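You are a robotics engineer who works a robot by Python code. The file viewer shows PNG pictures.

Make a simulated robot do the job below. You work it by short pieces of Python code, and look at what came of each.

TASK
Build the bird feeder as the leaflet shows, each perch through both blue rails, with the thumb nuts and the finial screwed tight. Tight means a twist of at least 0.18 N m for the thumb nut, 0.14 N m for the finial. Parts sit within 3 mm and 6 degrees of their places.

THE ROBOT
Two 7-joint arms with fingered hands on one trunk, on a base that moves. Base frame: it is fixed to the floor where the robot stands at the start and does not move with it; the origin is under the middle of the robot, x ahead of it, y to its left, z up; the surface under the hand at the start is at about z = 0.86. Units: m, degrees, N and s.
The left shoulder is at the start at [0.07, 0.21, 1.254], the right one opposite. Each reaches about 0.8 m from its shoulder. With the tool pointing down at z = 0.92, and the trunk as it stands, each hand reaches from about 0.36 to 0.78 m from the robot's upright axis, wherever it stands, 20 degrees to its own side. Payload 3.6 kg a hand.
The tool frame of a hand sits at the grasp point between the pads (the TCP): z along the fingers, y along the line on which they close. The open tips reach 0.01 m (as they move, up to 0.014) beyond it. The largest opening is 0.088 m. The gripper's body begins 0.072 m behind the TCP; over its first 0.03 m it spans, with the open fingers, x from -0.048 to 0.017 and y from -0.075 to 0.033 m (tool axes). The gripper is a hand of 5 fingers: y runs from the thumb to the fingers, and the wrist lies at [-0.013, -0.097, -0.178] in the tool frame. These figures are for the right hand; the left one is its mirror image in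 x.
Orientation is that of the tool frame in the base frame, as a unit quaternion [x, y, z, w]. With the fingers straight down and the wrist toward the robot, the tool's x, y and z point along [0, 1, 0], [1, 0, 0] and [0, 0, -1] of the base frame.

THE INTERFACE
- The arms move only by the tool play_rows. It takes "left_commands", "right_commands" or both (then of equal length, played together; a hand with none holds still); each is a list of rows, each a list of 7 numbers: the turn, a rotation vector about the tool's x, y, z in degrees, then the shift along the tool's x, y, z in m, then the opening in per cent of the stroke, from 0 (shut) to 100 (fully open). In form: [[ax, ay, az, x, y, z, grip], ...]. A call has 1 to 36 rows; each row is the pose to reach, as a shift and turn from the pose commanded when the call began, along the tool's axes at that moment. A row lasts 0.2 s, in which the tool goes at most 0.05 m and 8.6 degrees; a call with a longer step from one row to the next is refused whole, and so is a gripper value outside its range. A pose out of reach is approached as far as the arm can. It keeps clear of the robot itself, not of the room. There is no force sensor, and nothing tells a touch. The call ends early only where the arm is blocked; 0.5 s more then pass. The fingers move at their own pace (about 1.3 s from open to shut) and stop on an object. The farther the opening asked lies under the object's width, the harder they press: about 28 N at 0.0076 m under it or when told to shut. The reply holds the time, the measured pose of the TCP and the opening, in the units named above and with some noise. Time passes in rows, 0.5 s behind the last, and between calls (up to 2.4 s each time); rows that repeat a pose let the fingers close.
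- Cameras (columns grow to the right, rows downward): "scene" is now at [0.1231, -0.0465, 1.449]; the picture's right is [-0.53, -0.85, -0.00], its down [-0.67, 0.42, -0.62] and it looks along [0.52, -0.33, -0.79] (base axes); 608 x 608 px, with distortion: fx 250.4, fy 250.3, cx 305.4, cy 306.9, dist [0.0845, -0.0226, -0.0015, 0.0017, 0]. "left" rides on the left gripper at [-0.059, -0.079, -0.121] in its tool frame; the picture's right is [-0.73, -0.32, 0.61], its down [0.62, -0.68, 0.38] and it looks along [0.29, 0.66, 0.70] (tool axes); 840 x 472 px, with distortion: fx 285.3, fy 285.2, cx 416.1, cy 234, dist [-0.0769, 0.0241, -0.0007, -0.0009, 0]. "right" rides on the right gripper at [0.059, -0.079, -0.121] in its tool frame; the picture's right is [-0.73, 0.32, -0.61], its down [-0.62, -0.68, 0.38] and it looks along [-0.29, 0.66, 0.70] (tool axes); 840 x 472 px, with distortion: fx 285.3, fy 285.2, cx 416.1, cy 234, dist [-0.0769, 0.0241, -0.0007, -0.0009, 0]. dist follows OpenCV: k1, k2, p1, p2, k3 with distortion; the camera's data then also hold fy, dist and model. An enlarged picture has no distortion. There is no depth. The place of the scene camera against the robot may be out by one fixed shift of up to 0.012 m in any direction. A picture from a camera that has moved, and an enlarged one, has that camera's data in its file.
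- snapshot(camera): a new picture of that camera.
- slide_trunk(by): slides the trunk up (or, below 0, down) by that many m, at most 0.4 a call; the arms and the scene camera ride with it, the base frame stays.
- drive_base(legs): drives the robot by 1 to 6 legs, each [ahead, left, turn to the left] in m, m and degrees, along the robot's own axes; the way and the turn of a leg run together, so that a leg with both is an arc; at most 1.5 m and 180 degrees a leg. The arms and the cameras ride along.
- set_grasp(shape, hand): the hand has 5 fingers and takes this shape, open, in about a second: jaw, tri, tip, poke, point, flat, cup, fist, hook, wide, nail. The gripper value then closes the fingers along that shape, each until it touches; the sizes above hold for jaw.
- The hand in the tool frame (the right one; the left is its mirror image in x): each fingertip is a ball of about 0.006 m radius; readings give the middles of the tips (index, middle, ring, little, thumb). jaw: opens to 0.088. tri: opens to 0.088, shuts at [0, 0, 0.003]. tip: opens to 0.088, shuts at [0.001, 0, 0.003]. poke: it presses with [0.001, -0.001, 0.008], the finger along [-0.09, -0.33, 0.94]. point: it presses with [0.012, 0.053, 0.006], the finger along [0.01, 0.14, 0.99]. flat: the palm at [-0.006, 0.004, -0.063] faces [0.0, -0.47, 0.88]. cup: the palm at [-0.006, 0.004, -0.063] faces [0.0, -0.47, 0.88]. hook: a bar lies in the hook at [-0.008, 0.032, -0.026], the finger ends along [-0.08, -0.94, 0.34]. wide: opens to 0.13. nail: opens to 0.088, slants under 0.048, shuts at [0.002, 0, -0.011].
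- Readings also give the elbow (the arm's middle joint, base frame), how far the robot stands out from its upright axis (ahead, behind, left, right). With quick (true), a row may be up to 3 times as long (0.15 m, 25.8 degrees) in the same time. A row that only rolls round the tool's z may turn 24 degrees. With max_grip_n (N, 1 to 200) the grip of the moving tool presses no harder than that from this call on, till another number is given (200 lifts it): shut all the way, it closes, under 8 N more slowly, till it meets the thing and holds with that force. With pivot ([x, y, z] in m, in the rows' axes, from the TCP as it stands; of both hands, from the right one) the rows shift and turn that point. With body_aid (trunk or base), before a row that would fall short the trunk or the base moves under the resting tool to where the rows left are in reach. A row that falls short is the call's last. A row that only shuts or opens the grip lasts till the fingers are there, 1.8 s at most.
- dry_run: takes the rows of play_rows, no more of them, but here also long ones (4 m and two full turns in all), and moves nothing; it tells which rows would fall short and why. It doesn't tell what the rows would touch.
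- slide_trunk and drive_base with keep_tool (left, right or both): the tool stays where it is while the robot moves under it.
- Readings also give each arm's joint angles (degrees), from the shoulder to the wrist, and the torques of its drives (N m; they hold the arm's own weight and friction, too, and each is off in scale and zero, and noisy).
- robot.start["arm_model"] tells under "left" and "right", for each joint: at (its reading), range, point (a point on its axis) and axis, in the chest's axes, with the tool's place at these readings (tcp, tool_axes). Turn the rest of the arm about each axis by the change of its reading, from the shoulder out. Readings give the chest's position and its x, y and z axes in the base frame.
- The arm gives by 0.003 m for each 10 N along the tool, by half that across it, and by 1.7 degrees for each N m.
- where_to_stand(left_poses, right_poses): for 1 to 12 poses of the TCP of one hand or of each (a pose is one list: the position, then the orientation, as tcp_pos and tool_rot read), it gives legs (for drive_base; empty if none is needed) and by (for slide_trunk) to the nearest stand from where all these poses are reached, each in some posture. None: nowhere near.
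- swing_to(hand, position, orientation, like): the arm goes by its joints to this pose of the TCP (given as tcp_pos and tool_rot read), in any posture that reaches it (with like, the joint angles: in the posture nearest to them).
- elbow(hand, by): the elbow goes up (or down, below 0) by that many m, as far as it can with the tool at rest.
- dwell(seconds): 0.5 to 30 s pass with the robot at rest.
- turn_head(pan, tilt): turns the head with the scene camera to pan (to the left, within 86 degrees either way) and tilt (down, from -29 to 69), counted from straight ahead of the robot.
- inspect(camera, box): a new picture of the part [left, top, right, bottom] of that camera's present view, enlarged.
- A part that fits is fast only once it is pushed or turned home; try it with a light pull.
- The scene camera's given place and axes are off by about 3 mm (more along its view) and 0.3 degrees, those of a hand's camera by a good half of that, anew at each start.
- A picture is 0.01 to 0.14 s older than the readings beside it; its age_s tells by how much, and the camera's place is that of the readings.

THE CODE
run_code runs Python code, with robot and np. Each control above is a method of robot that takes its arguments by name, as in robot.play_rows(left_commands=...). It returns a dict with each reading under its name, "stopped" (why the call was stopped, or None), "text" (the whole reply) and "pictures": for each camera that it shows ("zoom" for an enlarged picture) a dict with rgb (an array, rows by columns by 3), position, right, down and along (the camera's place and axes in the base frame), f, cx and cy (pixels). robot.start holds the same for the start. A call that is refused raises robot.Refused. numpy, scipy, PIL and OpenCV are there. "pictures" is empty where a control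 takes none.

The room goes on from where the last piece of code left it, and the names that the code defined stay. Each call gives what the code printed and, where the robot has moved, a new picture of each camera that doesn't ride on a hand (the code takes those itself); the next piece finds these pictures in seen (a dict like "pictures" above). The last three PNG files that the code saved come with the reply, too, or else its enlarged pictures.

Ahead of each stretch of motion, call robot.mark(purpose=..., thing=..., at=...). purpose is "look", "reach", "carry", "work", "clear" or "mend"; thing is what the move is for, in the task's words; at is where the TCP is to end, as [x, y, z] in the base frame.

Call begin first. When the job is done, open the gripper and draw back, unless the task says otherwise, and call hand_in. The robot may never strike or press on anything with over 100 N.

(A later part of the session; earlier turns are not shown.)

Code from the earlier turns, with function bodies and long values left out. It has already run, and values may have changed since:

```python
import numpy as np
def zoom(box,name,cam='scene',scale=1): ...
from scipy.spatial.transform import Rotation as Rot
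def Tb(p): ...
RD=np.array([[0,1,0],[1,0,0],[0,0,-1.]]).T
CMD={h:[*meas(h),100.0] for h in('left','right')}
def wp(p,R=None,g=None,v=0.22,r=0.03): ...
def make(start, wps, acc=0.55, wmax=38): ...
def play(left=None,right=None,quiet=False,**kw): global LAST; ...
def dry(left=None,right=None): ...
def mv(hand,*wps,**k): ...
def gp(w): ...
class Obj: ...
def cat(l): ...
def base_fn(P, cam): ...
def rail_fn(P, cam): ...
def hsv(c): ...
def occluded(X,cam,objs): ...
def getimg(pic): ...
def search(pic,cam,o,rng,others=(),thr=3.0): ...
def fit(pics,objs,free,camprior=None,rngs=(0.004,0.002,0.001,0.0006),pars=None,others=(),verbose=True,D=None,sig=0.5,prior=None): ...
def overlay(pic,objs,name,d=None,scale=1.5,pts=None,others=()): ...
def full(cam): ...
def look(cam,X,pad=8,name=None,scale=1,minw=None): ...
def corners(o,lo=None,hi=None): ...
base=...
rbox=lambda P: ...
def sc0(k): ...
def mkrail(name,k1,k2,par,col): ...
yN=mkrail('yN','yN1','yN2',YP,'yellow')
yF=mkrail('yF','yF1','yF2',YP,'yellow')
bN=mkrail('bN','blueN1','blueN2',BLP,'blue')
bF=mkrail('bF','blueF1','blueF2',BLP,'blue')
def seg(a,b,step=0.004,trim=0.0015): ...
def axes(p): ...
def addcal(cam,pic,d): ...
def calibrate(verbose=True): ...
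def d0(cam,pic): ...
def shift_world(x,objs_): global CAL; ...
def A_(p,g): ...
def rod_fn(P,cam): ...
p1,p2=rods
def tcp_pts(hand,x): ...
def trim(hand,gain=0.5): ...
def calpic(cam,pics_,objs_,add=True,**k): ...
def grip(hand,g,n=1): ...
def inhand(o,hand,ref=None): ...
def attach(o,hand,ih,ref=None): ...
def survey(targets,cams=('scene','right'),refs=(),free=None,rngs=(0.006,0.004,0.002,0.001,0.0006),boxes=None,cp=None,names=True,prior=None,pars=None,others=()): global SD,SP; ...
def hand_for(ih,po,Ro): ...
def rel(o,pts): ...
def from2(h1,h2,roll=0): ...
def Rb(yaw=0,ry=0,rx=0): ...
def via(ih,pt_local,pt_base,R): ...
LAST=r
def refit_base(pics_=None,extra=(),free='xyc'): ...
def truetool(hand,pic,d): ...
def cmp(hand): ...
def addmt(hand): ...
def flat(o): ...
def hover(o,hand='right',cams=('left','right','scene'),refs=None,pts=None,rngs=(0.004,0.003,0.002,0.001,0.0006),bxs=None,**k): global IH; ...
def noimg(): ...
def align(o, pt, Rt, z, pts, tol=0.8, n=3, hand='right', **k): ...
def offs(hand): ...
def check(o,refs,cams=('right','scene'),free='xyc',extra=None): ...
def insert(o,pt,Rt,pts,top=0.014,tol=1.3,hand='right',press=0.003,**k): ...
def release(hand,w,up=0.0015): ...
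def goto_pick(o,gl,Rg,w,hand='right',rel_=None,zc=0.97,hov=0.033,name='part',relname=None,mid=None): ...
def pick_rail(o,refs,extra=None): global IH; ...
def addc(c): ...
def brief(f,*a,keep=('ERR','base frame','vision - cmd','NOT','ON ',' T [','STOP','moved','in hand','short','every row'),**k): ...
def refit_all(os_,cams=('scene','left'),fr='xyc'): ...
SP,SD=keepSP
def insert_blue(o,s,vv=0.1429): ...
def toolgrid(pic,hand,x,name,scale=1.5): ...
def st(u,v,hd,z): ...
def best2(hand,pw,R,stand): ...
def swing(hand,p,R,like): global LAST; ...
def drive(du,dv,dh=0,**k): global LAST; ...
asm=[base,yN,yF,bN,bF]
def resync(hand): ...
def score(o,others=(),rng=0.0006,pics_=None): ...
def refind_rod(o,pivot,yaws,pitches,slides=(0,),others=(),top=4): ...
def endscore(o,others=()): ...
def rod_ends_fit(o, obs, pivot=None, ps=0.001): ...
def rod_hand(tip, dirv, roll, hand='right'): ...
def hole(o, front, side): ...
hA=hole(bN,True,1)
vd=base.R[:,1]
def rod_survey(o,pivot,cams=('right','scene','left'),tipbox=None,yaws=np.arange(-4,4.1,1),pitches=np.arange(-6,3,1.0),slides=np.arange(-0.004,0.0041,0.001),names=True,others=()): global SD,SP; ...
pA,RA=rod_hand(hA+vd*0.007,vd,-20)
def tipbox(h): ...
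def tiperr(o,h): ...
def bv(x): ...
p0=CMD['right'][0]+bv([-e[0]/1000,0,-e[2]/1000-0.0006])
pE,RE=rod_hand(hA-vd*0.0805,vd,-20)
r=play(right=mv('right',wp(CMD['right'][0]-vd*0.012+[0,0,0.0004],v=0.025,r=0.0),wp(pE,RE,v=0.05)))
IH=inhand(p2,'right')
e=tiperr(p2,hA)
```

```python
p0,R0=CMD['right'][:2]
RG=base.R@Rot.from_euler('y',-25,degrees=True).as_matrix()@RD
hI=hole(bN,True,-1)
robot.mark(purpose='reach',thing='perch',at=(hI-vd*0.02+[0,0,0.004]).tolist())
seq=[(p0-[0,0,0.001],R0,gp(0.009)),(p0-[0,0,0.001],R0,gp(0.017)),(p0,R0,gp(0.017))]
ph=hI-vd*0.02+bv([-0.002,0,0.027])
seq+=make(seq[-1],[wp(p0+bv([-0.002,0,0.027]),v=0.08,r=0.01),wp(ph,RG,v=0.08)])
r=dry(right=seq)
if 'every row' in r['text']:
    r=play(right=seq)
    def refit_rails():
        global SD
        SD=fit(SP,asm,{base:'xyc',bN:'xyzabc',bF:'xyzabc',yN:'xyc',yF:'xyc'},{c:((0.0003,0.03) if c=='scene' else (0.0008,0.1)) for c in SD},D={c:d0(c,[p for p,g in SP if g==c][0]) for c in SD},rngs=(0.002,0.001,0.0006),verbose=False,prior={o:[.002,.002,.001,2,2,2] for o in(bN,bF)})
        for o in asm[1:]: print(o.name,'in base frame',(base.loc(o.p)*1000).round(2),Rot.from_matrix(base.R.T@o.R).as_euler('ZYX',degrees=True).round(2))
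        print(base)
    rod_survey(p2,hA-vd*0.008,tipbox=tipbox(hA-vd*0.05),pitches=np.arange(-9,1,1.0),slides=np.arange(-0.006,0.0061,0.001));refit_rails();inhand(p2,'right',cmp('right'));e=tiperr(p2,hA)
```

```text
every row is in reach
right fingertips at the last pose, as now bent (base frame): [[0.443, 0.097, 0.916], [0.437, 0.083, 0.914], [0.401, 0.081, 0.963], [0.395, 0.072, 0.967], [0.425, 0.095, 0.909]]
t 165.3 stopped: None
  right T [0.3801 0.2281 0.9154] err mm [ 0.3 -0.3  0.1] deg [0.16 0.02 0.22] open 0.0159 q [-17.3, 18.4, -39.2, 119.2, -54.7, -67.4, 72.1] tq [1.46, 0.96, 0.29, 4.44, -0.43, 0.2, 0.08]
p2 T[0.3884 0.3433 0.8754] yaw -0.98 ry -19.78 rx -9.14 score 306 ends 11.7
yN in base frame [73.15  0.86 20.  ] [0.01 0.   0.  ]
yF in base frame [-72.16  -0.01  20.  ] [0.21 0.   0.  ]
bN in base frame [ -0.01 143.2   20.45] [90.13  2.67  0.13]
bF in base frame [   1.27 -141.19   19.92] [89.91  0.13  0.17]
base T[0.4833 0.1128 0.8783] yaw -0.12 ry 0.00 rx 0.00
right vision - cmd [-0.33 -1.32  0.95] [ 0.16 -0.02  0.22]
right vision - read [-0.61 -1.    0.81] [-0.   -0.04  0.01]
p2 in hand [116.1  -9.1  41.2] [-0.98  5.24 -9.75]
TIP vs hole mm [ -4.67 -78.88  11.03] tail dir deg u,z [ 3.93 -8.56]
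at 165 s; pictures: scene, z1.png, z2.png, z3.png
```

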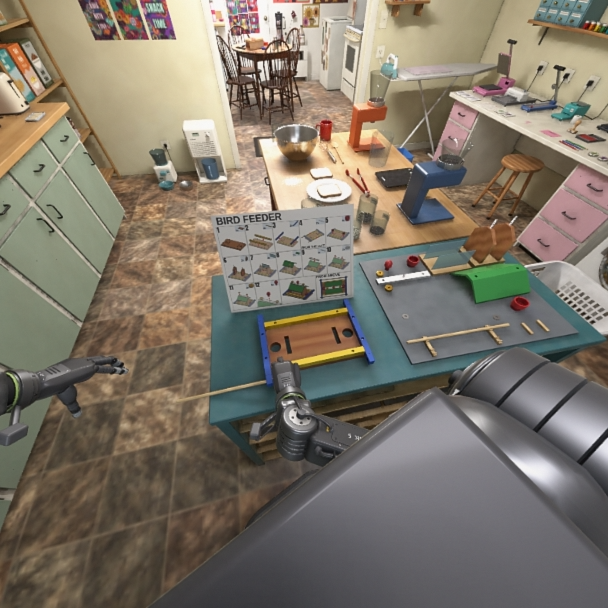

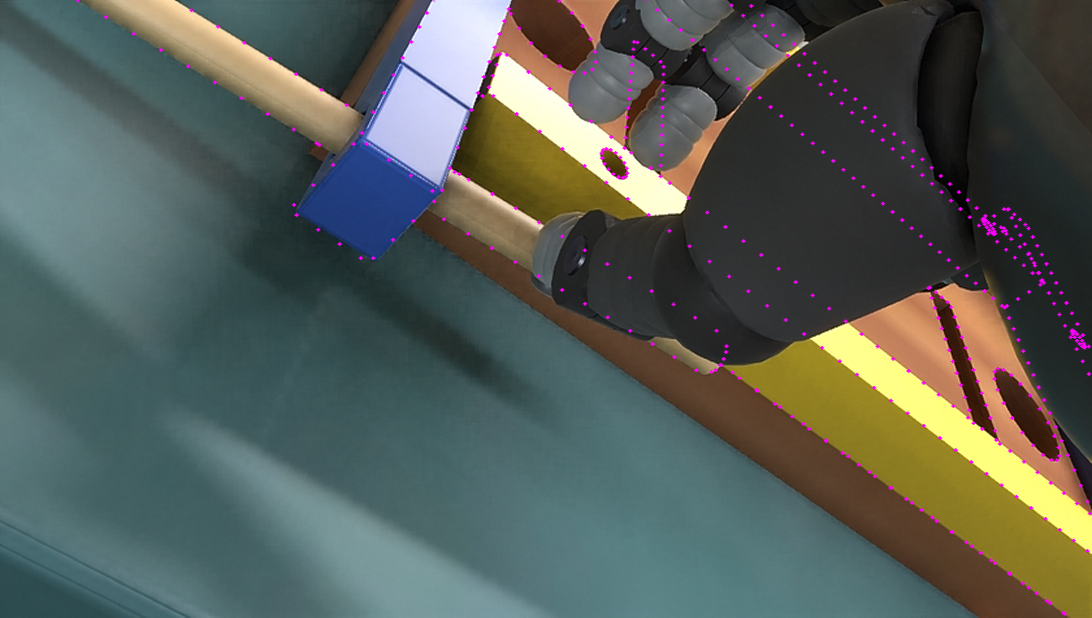

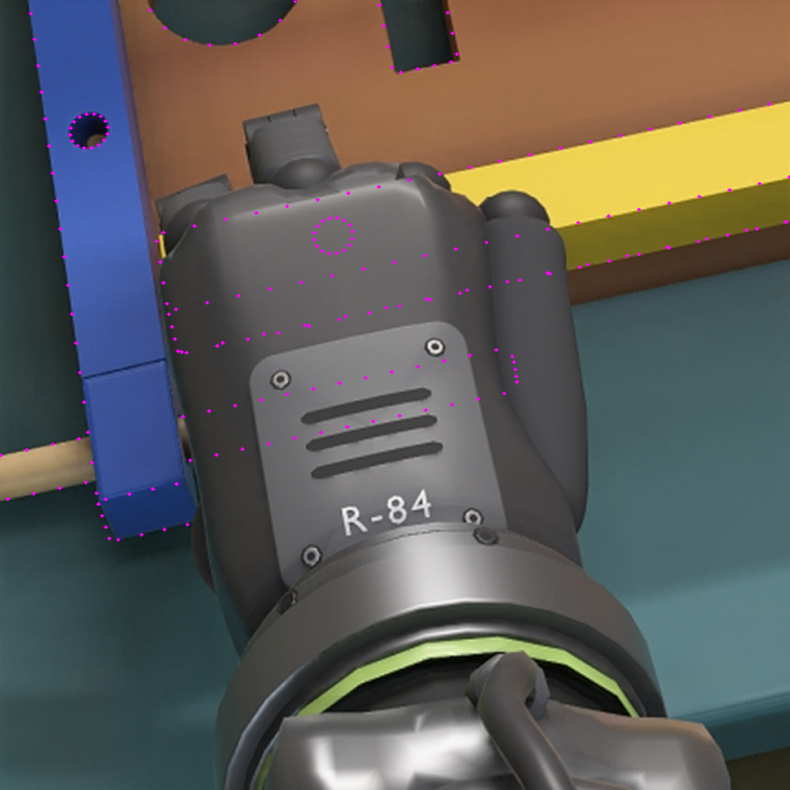

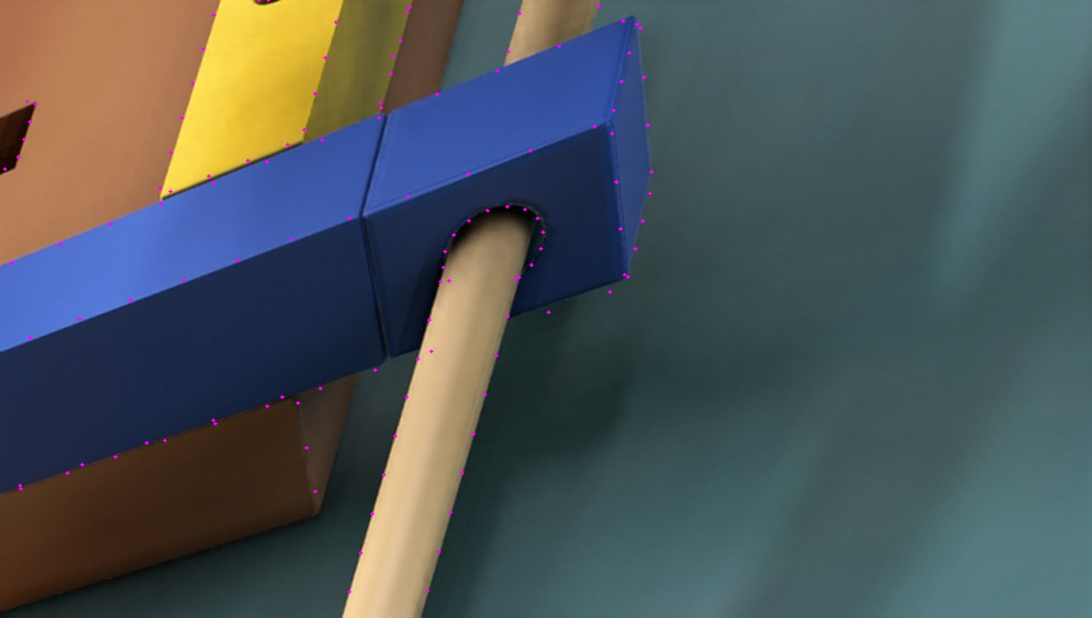

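```python
def rod_grasp(o,s,roll):
    y=o.R[:,1];x=np.cross(y,[0,0,1]);x/=np.linalg.norm(x);Ro=np.array([x,y,np.cross(x,y)]).T
    R=Ro@Rot.from_euler('y',roll,degrees=True).as_matrix()@RD
    return o.w([0,-0.16+s,0])-R@np.array([0,-0.0008,0.0035]),R
g,Rg=rod_grasp(p2,0.0435,-25);off=offs('right');print((g-hI)@base.R)
seq=mv('right',wp(g-off-Rg[:,2]*0.014,Rg,v=0.04,r=0.004),wp(g-off,v=0.03),wmax=15)
r=play(right=seq)
rod_survey(p2,p2.w([0,-0.09,0]),tipbox=tipbox(hA-vd*0.05),pitches=[-1,0,1],yaws=[-1,0,1],slides=[-0.001,0,0.001]);t_,M_=inhand(p2,'right',cmp('right'));print('axis at TCP',(t_-M_[:,1]*t_[0]/M_[0,1])*1000);e=tiperr(p2,hA)
```

```text
[-0.0024 -0.0194  0.008 ]
t 167.3 stopped: None
  right T [0.3796 0.2291 0.8935] err mm [-0.1 -1.2 -1.8] deg [-0.13 -0.   -0.1 ] open 0.0159 q [-17.0, 10.1, -37.9, 111.3, -62.4, -70.1, 67.1] tq [2.23, -1.19, 0.07, 4.35, -0.39, 0.17, 0.08]
p2 T[0.388  0.3427 0.8754] yaw -0.98 ry -19.76 rx -9.13 score 281 ends 15.8
right vision - cmd [-0.53 -2.19 -0.31] [-0.14  0.01  0.06]
right vision - read [-0.4  -0.96  1.49] [-0.01  0.01  0.16]
p2 in hand [116.6  -0.2   2.1] [-0.1   5.02  0.1 ]
axis at TCP [ 0.     -0.403   2.2817]
TIP vs hole mm [ -5.   -79.47  11.01] tail dir deg u,z [ 3.92 -8.56]
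at 167 s; pictures: scene, z1.png, z2.png, z3.png
```

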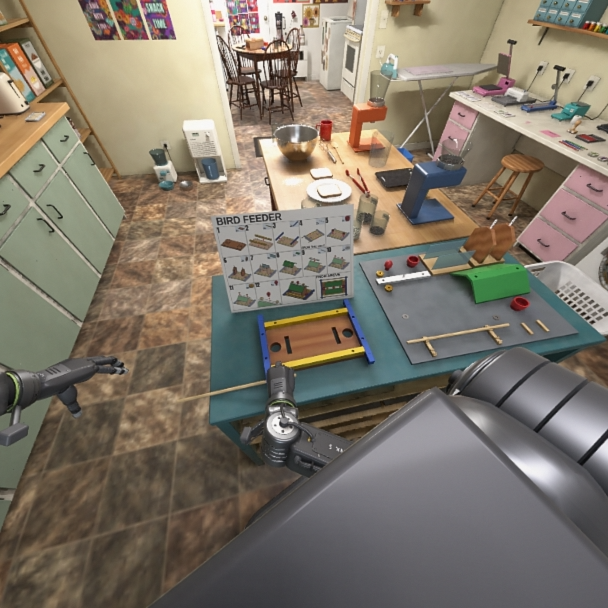

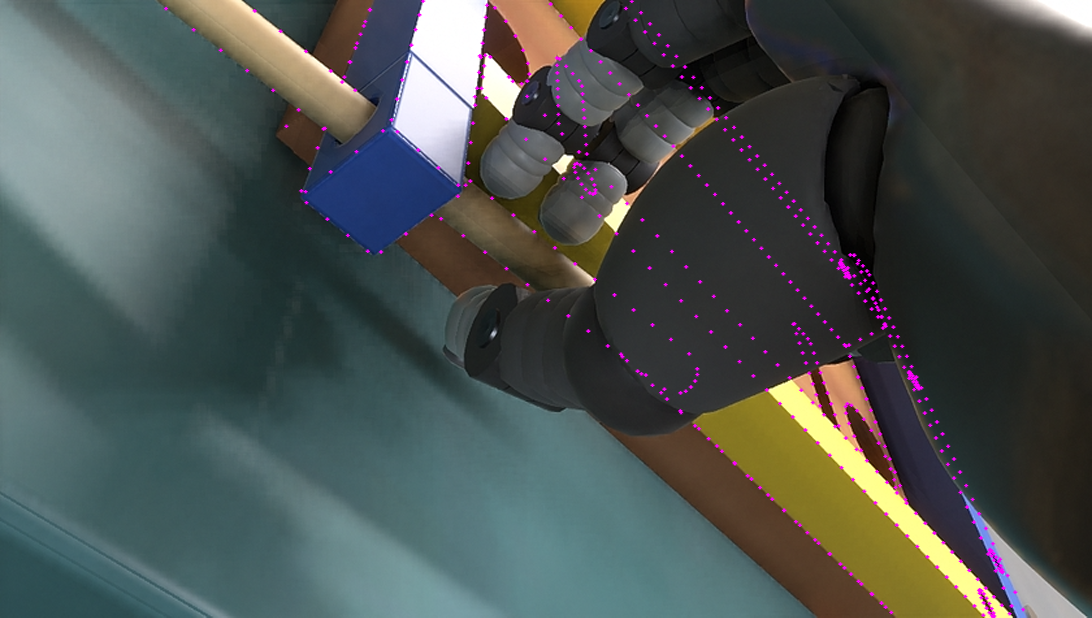

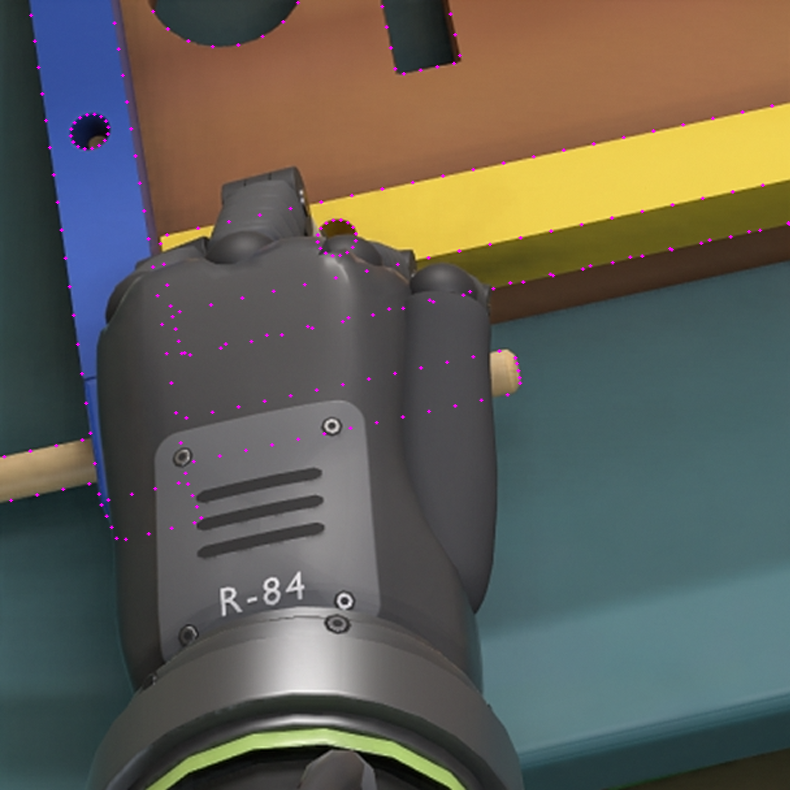

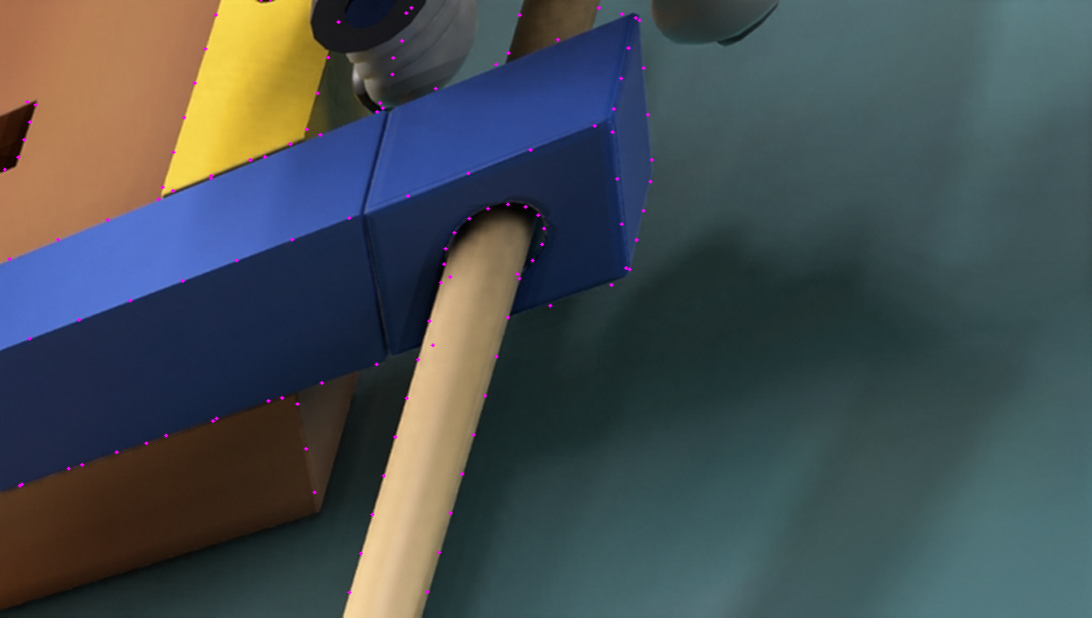

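```python
p0,R0=CMD['right'][:2];p0=p0-R0[:,2]*0.0012
play(right=[(p0,R0,gp(0.0159))],quiet=True) if False else None
r=play(right=[(p0,R0,CMD['right'][2]),(p0,R0,0.0)],max_grip_n=6);print(r['right_fingertips'])
IH=inhand(p2,'right')
hB=hole(bF,True,1);hA=hole(bN,True,1);hC=(hA+hole(bN,True,-1))/2
vd2=(hC-hB)/np.linalg.norm(hC-hB)
a=rod_hand(hC-vd2*0.076,vd2,-25);b=rod_hand(hB+vd2*0.007,vd2,-25)
robot.mark(purpose='work',thing='perch',at=(b[0]-vd2*0.033).tolist())
seq=mv('right',wp(*a,v=0.015,r=0.001),wp(a[0]-vd2*0.02,v=0.04,r=0),wp(*b,v=0.09),wmax=12,acc=0.25)
r=dry(right=seq)
if 'every row' in r['text'] and r is not None and LAST['right_fingertips'][4][1]<-0.0085:
    r=play(right=seq);print(r['right_fingertips'])
    attach(p2,'right',IH)
    rod_survey(p2,None,tipbox=tipbox(hB+vd*0.02),pitches=[-1,0,1],yaws=[-1,0,1],slides=np.arange(-0.004,0.0101,0.001));refit_rails();t_,M_=inhand(p2,'right',cmp('right'));print('axis at TCP',(t_-M_[:,1]*t_[0]/M_[0,1])*1000)
    hB=hole(bF,True,1);e=tiperr(p2,hB)
```

```text
t 168.6 stopped: None
  right T [0.3799 0.2294 0.8942] err mm [ 0.7 -1.1 -2.2] deg [-0.2   0.19  0.13] open 0.0026 q [-17.0, 10.0, -37.9, 111.5, -62.4, -70.2, 67.0] tq [2.82, -1.96, -0.16, 5.0, -0.36, 0.01, -0.03]
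[[0.0073, 0.008, 0.004], [-0.0073, 0.0076, 0.0028], [-0.0205, -0.0056, -0.0487], [-0.0297, -0.0072, -0.0538], [0.0001, -0.0082, 0.003]]
p2 in hand [114.4  -1.    3.9] [0.01 5.   0.  ]
every row is in reach
right fingertips at the last pose, as now bent (base frame): [[0.382, -0.09, 0.892], [0.377, -0.103, 0.893], [0.339, -0.105, 0.934], [0.334, -0.113, 0.938], [0.365, -0.092, 0.886]]
at 169 s; pictures: scene
```

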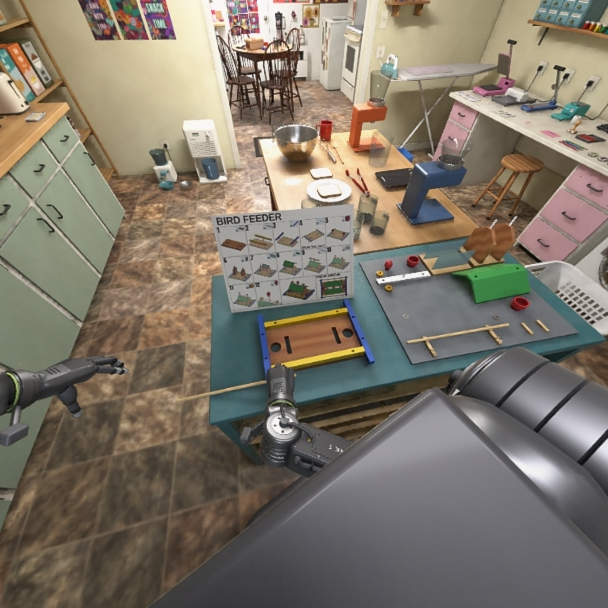

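```python
r=play(right=seq);print(r['right_fingertips'])
attach(p2,'right',IH)
rod_survey(p2,None,tipbox=tipbox(hB+vd*0.02),pitches=[-1,0,1],yaws=[-1,0,1],slides=np.arange(-0.004,0.0101,0.001));refit_rails();t_,M_=inhand(p2,'right',cmp('right'));print('axis at TCP',(t_-M_[:,1]*t_[0]/M_[0,1])*1000)
hB=hole(bF,True,1);e=tiperr(p2,hB)
overlay(SP[2][0],[p2]+asm,'z3.png',SD['scene'],scale=1.3);
```

```text
t 173.3 stopped: None
  right T [0.3805 0.0296 0.892 ] err mm [-0.9 -2.9 -0.5] deg [ 0.19 -0.2  -0.  ] open 0.0019 q [-43.3, 42.4, -13.5, 122.3, -51.8, -46.9, 95.2] tq [-2.37, 6.79, 1.82, 3.66, -0.39, -0.03, 0.07]
[[0.0081, 0.0087, 0.0029], [-0.0073, 0.0076, 0.0028], [-0.0206, -0.0038, -0.0546], [-0.0316, -0.0042, -0.0592], [0.0, -0.0093, 0.0028]]
p2 T[0.3808 0.1473 0.8885] yaw 0.23 ry -20.00 rx -0.73 score 252 ends 12.4
yN in base frame [73.01  0.69 20.  ] [-0.03  0.    0.  ]
yF in base frame [-72.19   0.07  20.  ] [0.1 0.  0. ]
bN in base frame [ -0.52 141.97  20.16] [90.57  0.4   0.03]
bF in base frame [   0.59 -141.28   20.23] [90.13 -0.05 -0.17]
base T[0.4837 0.1128 0.8783] yaw -0.09 ry 0.00 rx 0.00
right vision - cmd [-0.3  -2.83  0.23] [ 0.23 -0.18  0.07]
right vision - read [0.59 0.12 0.75] [0.04 0.01 0.07]
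p2 in hand [117.6  -1.9   4.5] [ 0.13  5.19 -1.02]
axis at TCP [ 0.     -1.4751  2.4294]
TIP vs hole mm [-1.34  7.82  2.25] tail dir deg u,z [-0.07 -0.69]
at 173 s; pictures: scene, z1.png, z2.png, z3.png
```

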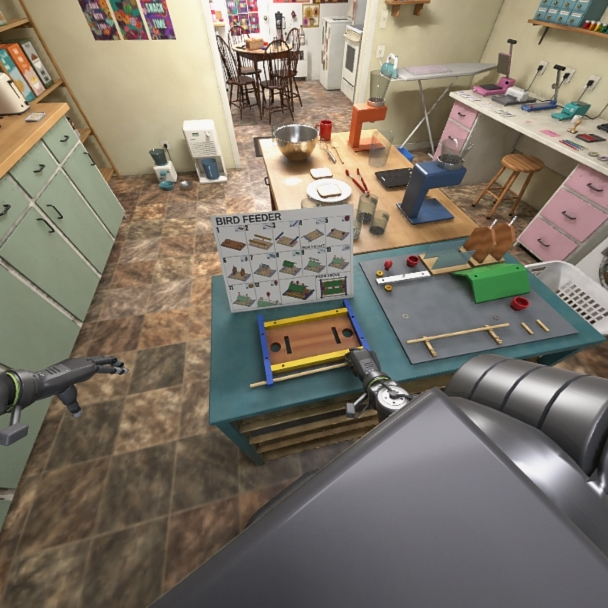

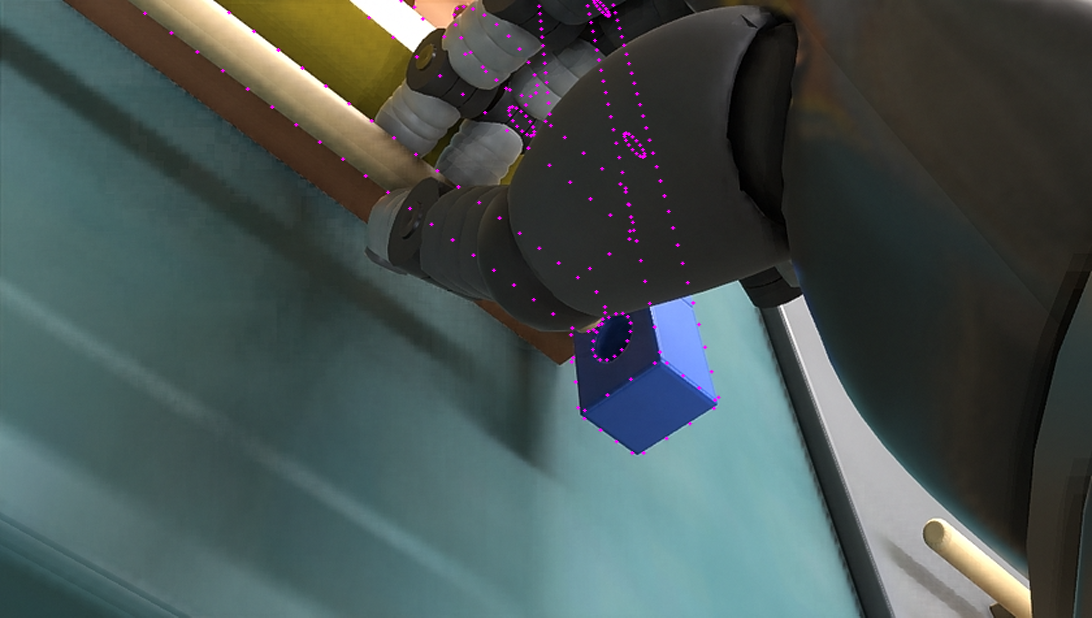

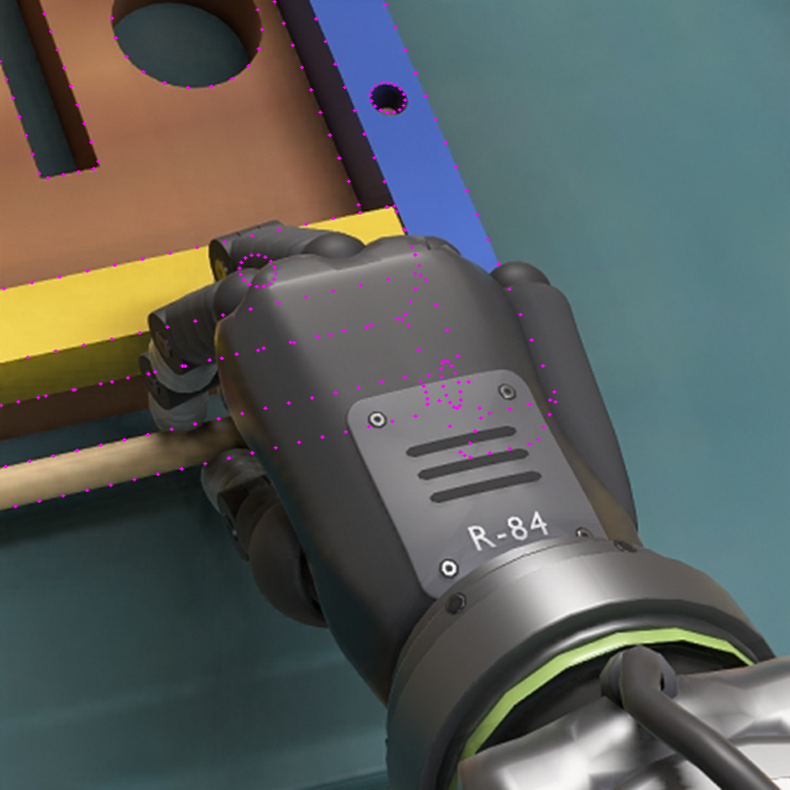

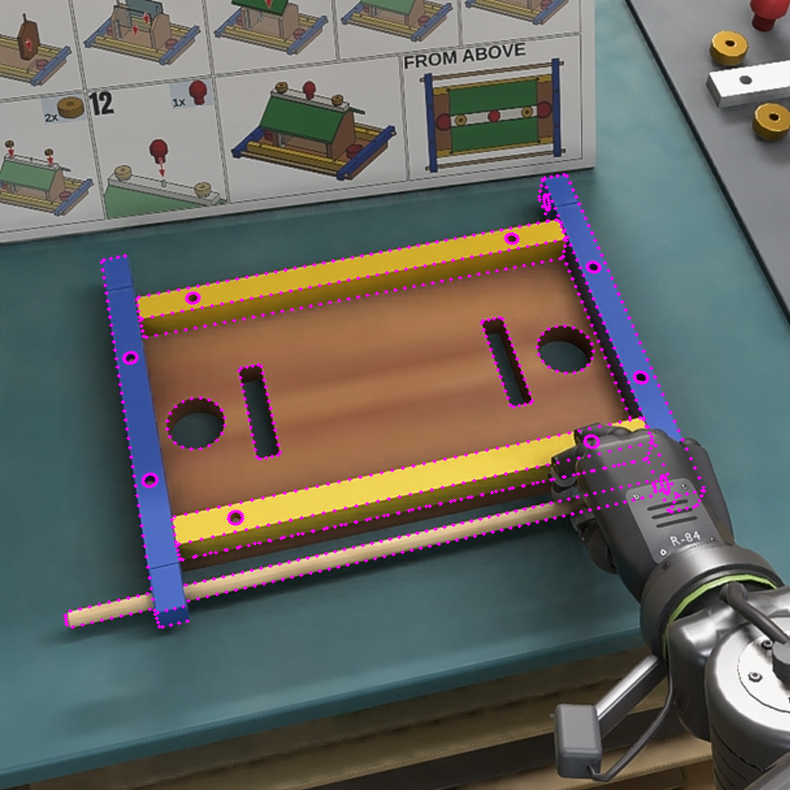

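```python
import inspect as _i, time
print([k for k in vars(p2)])
print(e, CMD['right'][0], Tb(CMD['right'][0]))
```

```text
(s, name, fn, p, R, par=None, col=None, boxes=None)
['name', 'fn', 'p', 'R', 'par', 'col', 'boxes']
[-1.3402  7.8214  2.2472] [ 0.3713 -0.0929  0.8925] [0.3814 0.0325 0.8925]
at 173 s; pictures: none, as the robot has not moved
```

```python
vd=base.R[:,1]
pend=CMD['right'][0]+bv([0.0011,-0.0345,-0.0019])
robot.mark(purpose='work',thing='front perch',at=pend.tolist())
p0=CMD['right'][0].copy()
play(right=mv('right',wp(p0+bv([0.0011,-0.005,-0.0019]),v=0.02)))
p2.p=p2.p+bv([0.0006,-0.005,-0.001])
brief(rod_survey,p2,None,tipbox=tipbox(hB),yaws=np.arange(-1,1.1,0.5),pitches=np.arange(-1,1.1,0.5));e=tiperr(p2,hB)
```

```text
t 174.3 stopped: None
  right T [0.3822 0.0251 0.8903] err mm [-0.2 -2.4 -0.3] deg [ 0.17 -0.22  0.06] open 0.0014 q [-43.4, 43.7, -13.6, 121.8, -52.0, -47.0, 96.8] tq [-1.97, 7.15, 1.82, 3.68, -0.3, -0.08, 0.01]
TIP vs hole mm [ 0.92  1.7  -0.38] tail dir deg u,z [-0.27 -0.08]
at 174 s; pictures: scene, z1.png, z2.png, z3.png
```

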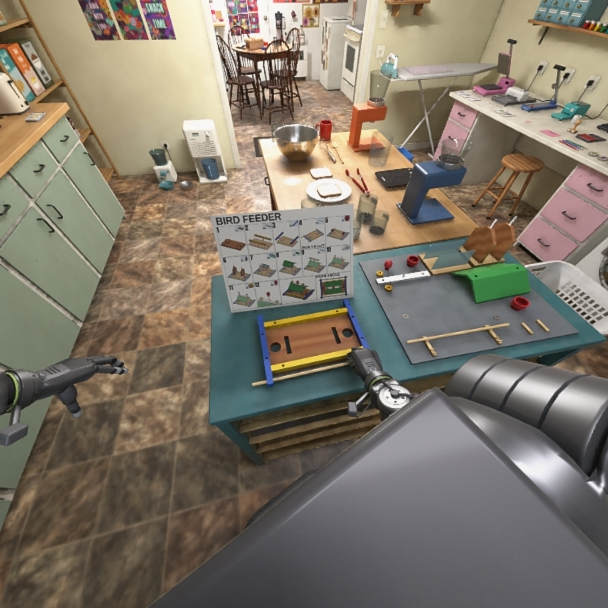

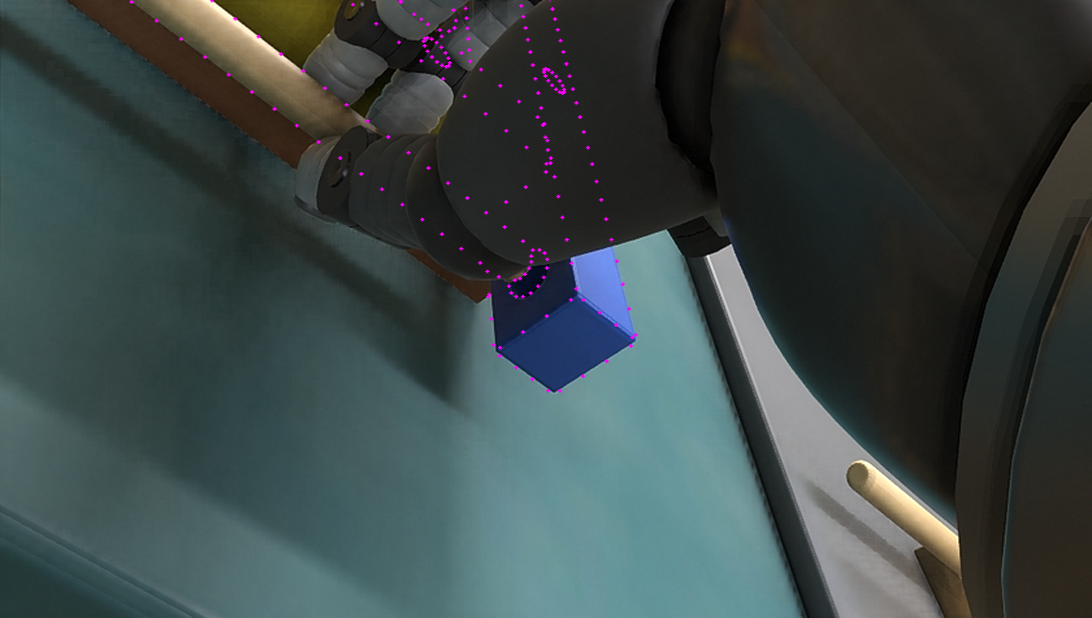

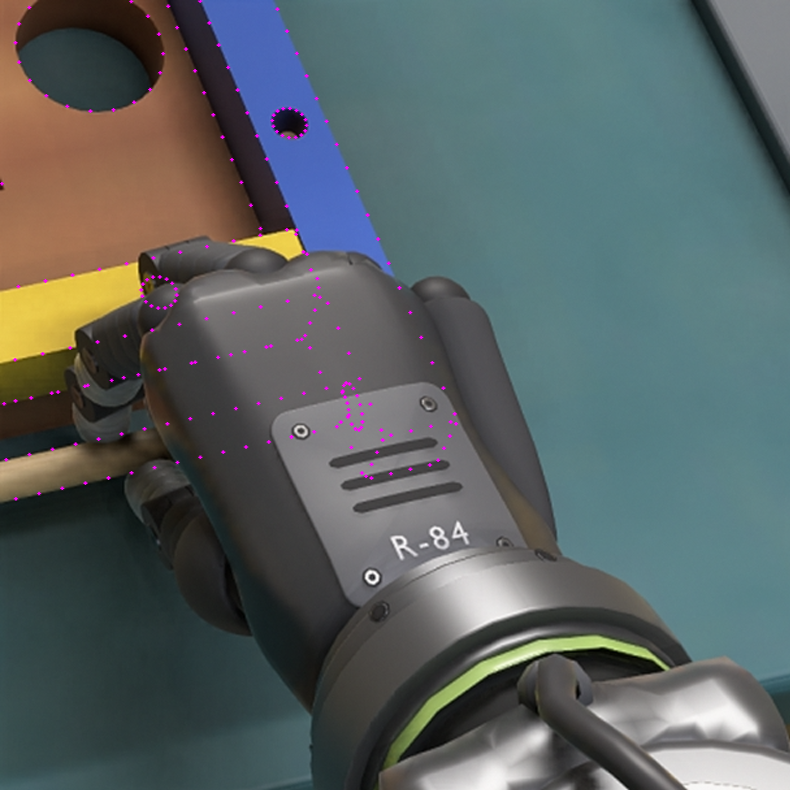

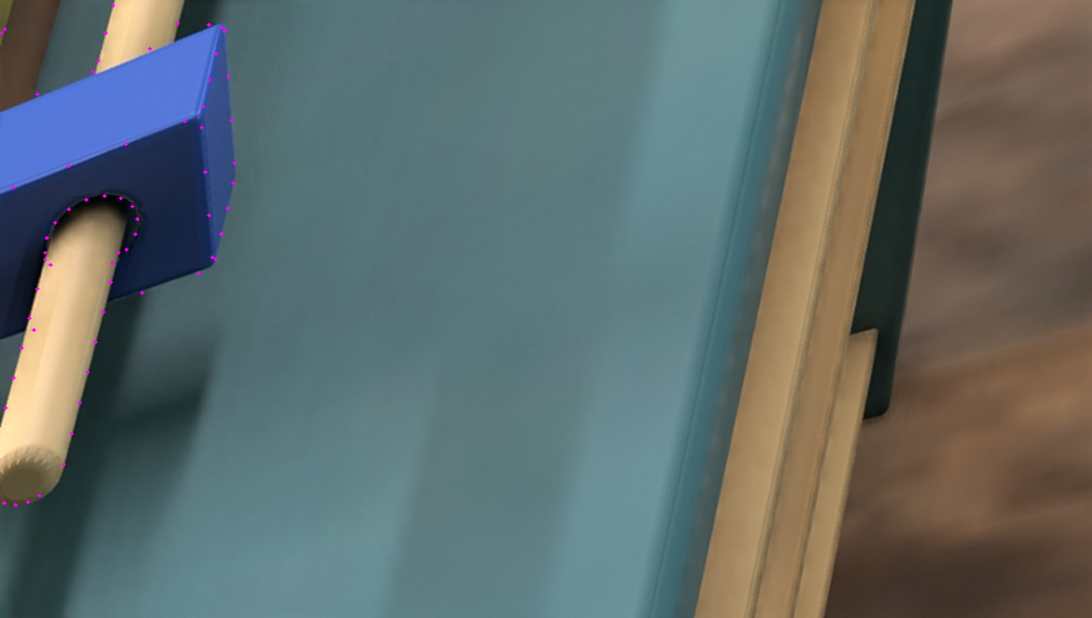

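```python
p0=CMD['right'][0].copy()
play(right=mv('right',wp(p0+bv([-0.0006,-0.002,0.0002]),v=0.01,r=0),wp(p0+bv([-0.0006,-0.009,0.0002]),v=0.02)))
p2.p=p2.p+bv([-0.0003,-0.008,0])
brief(rod_survey,p2,None,tipbox=tipbox(hB),yaws=np.arange(-1,1.1,0.5),pitches=np.arange(-1,1.1,0.5),slides=np.arange(-0.004,0.0091,0.001));e=tiperr(p2,hB);print(base.loc(p2.p)*1000)
```

```text
t 175.3 stopped: None
  right T [0.3821 0.0169 0.8918] err mm [ 0.2 -1.6  1. ] deg [ 0.22 -0.11  0.17] open 0.0014 q [-44.9, 44.4, -12.2, 121.6, -52.4, -46.0, 98.3] tq [-2.47, 7.19, 2.08, 3.65, -0.38, -0.07, 0.09]
TIP vs hole mm [ 0.19 -6.73 -0.19] tail dir deg u,z [-0.11 -0.13]
[-101.5207   19.772     9.3851]
at 175 s; pictures: scene, z1.png, z2.png, z3.png
```

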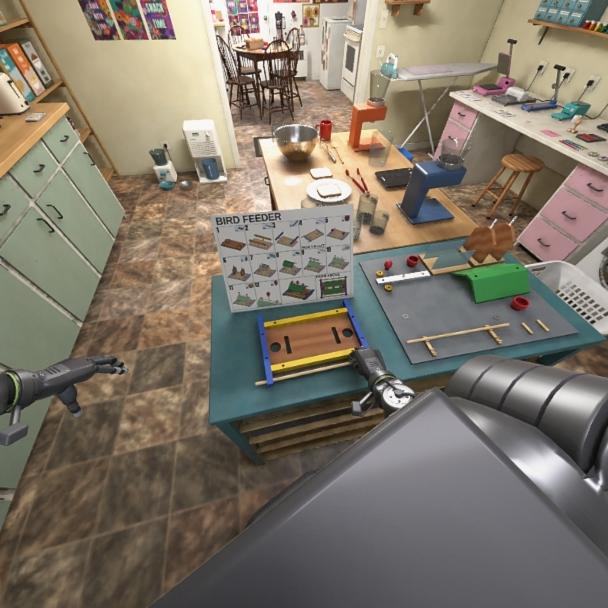

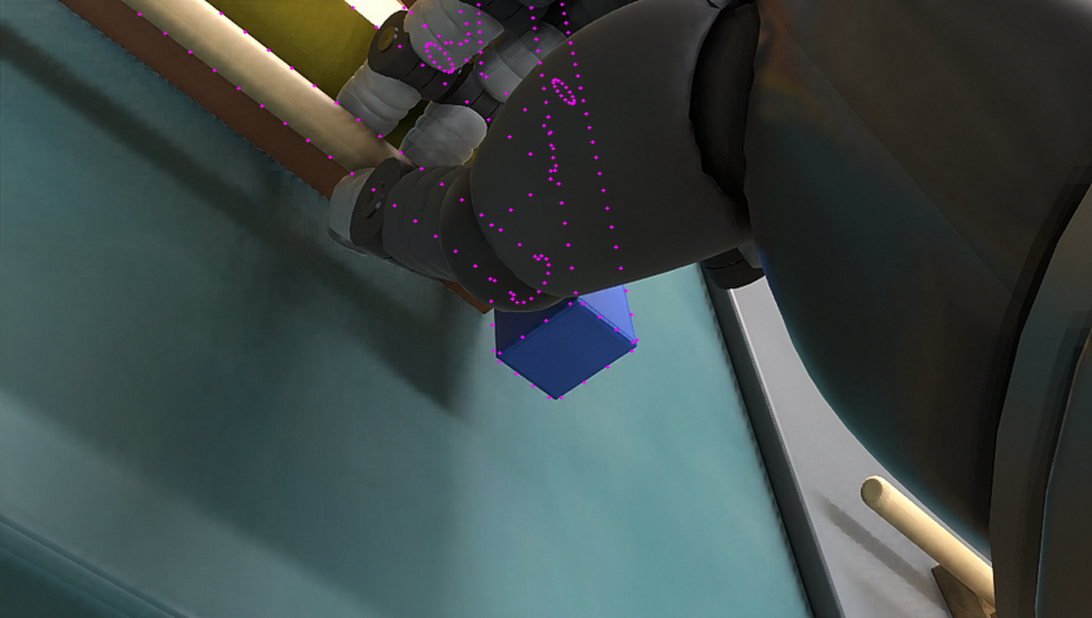

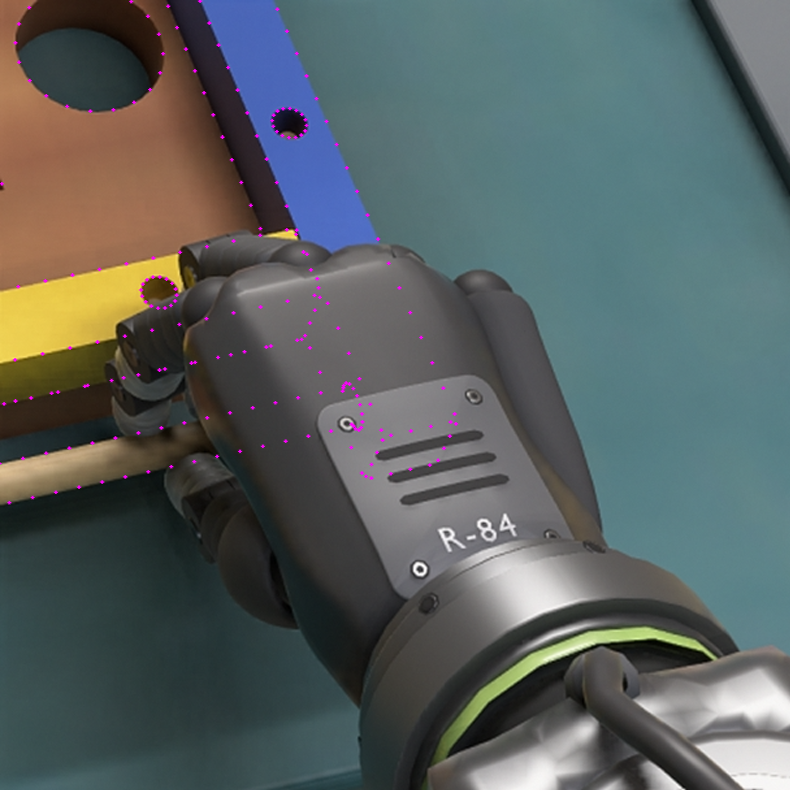

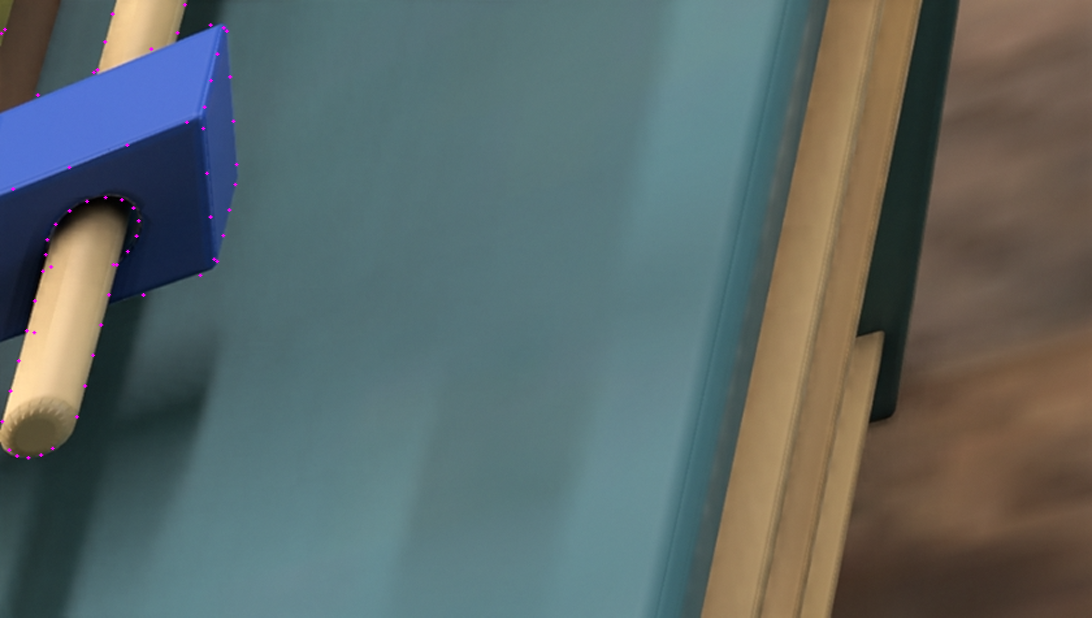

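```python
p0=CMD['right'][0].copy()
play(right=mv('right',wp(p0+bv([0,-0.0195,0]),v=0.035)))
p2.p=p2.p+bv([0,-0.0195,0])
brief(rod_survey,p2,None,tipbox=tipbox(hB),yaws=np.arange(-1,1.1,0.5),pitches=np.arange(-1,1.1,0.5),slides=np.arange(-0.004,0.0091,0.001));e=tiperr(p2,hB);print(base.loc(p2.p)*1000)
```

```text
t 176.8 stopped: None
  right T [ 0.3814 -0.0024  0.8903] err mm [-0.4 -1.4 -0.5] deg [ 0.17 -0.22  0.06] open 0.0014 q [-48.0, 45.9, -8.9, 120.8, -53.3, -43.8, 101.5] tq [-1.88, 6.05, 1.77, 3.85, -0.27, -0.14, 0.0]
TIP vs hole mm [  0.42 -26.    -0.18] tail dir deg u,z [-0.16 -0.08]
[-101.4327    0.5046    9.5412]
at 177 s; pictures: scene, z1.png, z2.png, z3.png
```

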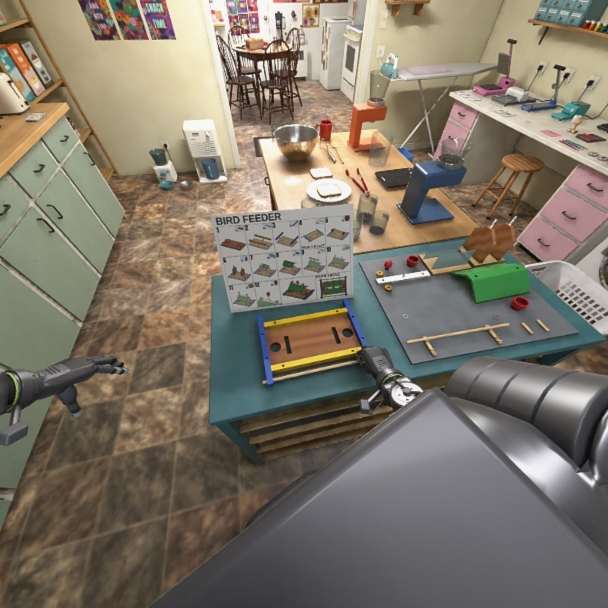

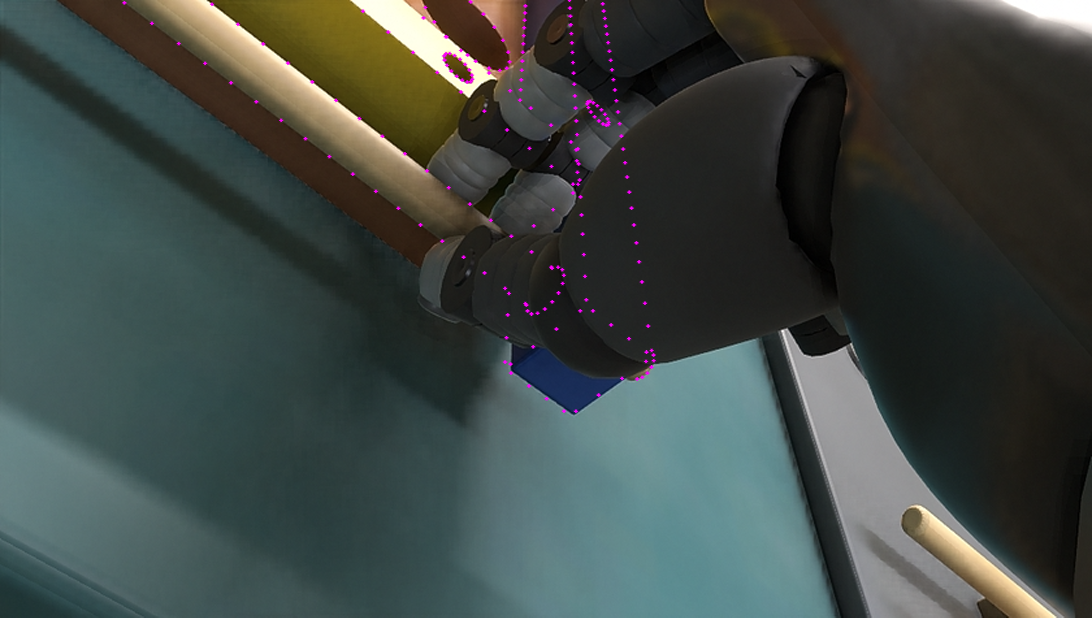

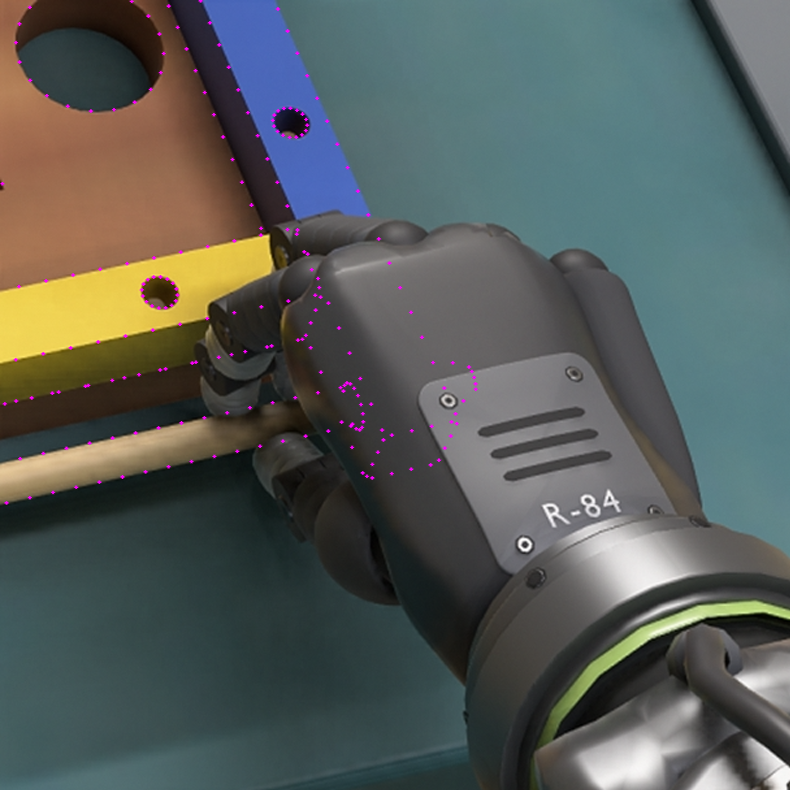

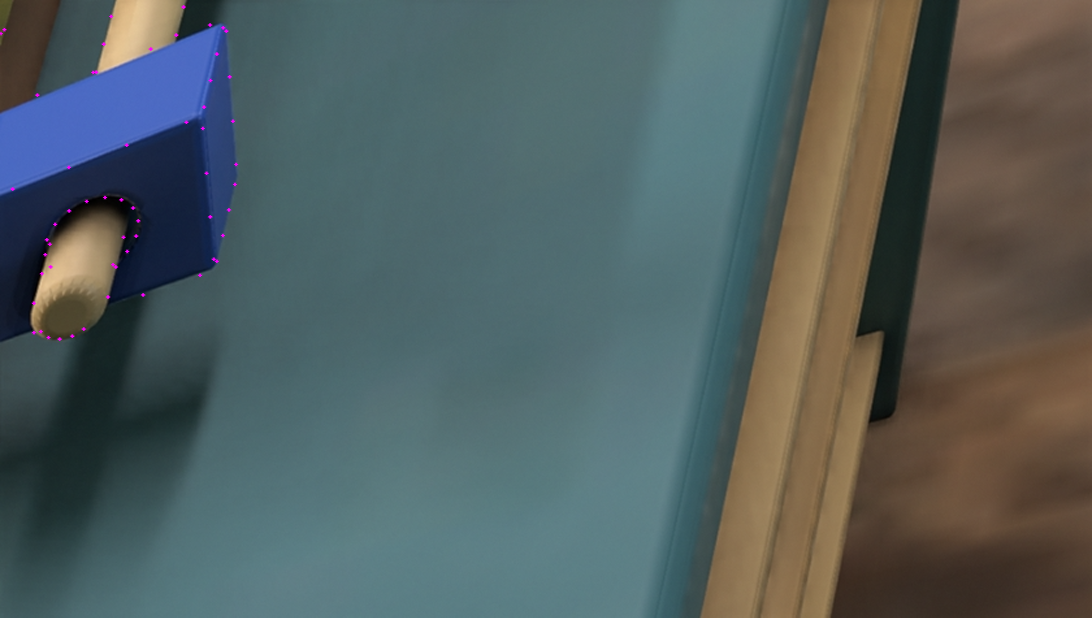

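```python
zoom([208,205,290,315],'z1.png',scale=1.3);zoom([280,205,362,305],'z2.png',scale=1.3)
brief(survey,[p1],cams=('scene',),free={p1:'xyc'},names=False,rngs=(0.003,0.002,0.001));print(p1)
z=zoom([355,215,590,375],'z3.png');overlay(z,[p1],'z3.png',SD['scene'],scale=1.5);
```

```text
p1 T[ 0.4067 -0.3163  0.8837] yaw -1.34 ry 0.00 rx 0.01
at 177 s; pictures: z1.png, z2.png, z3.png
```

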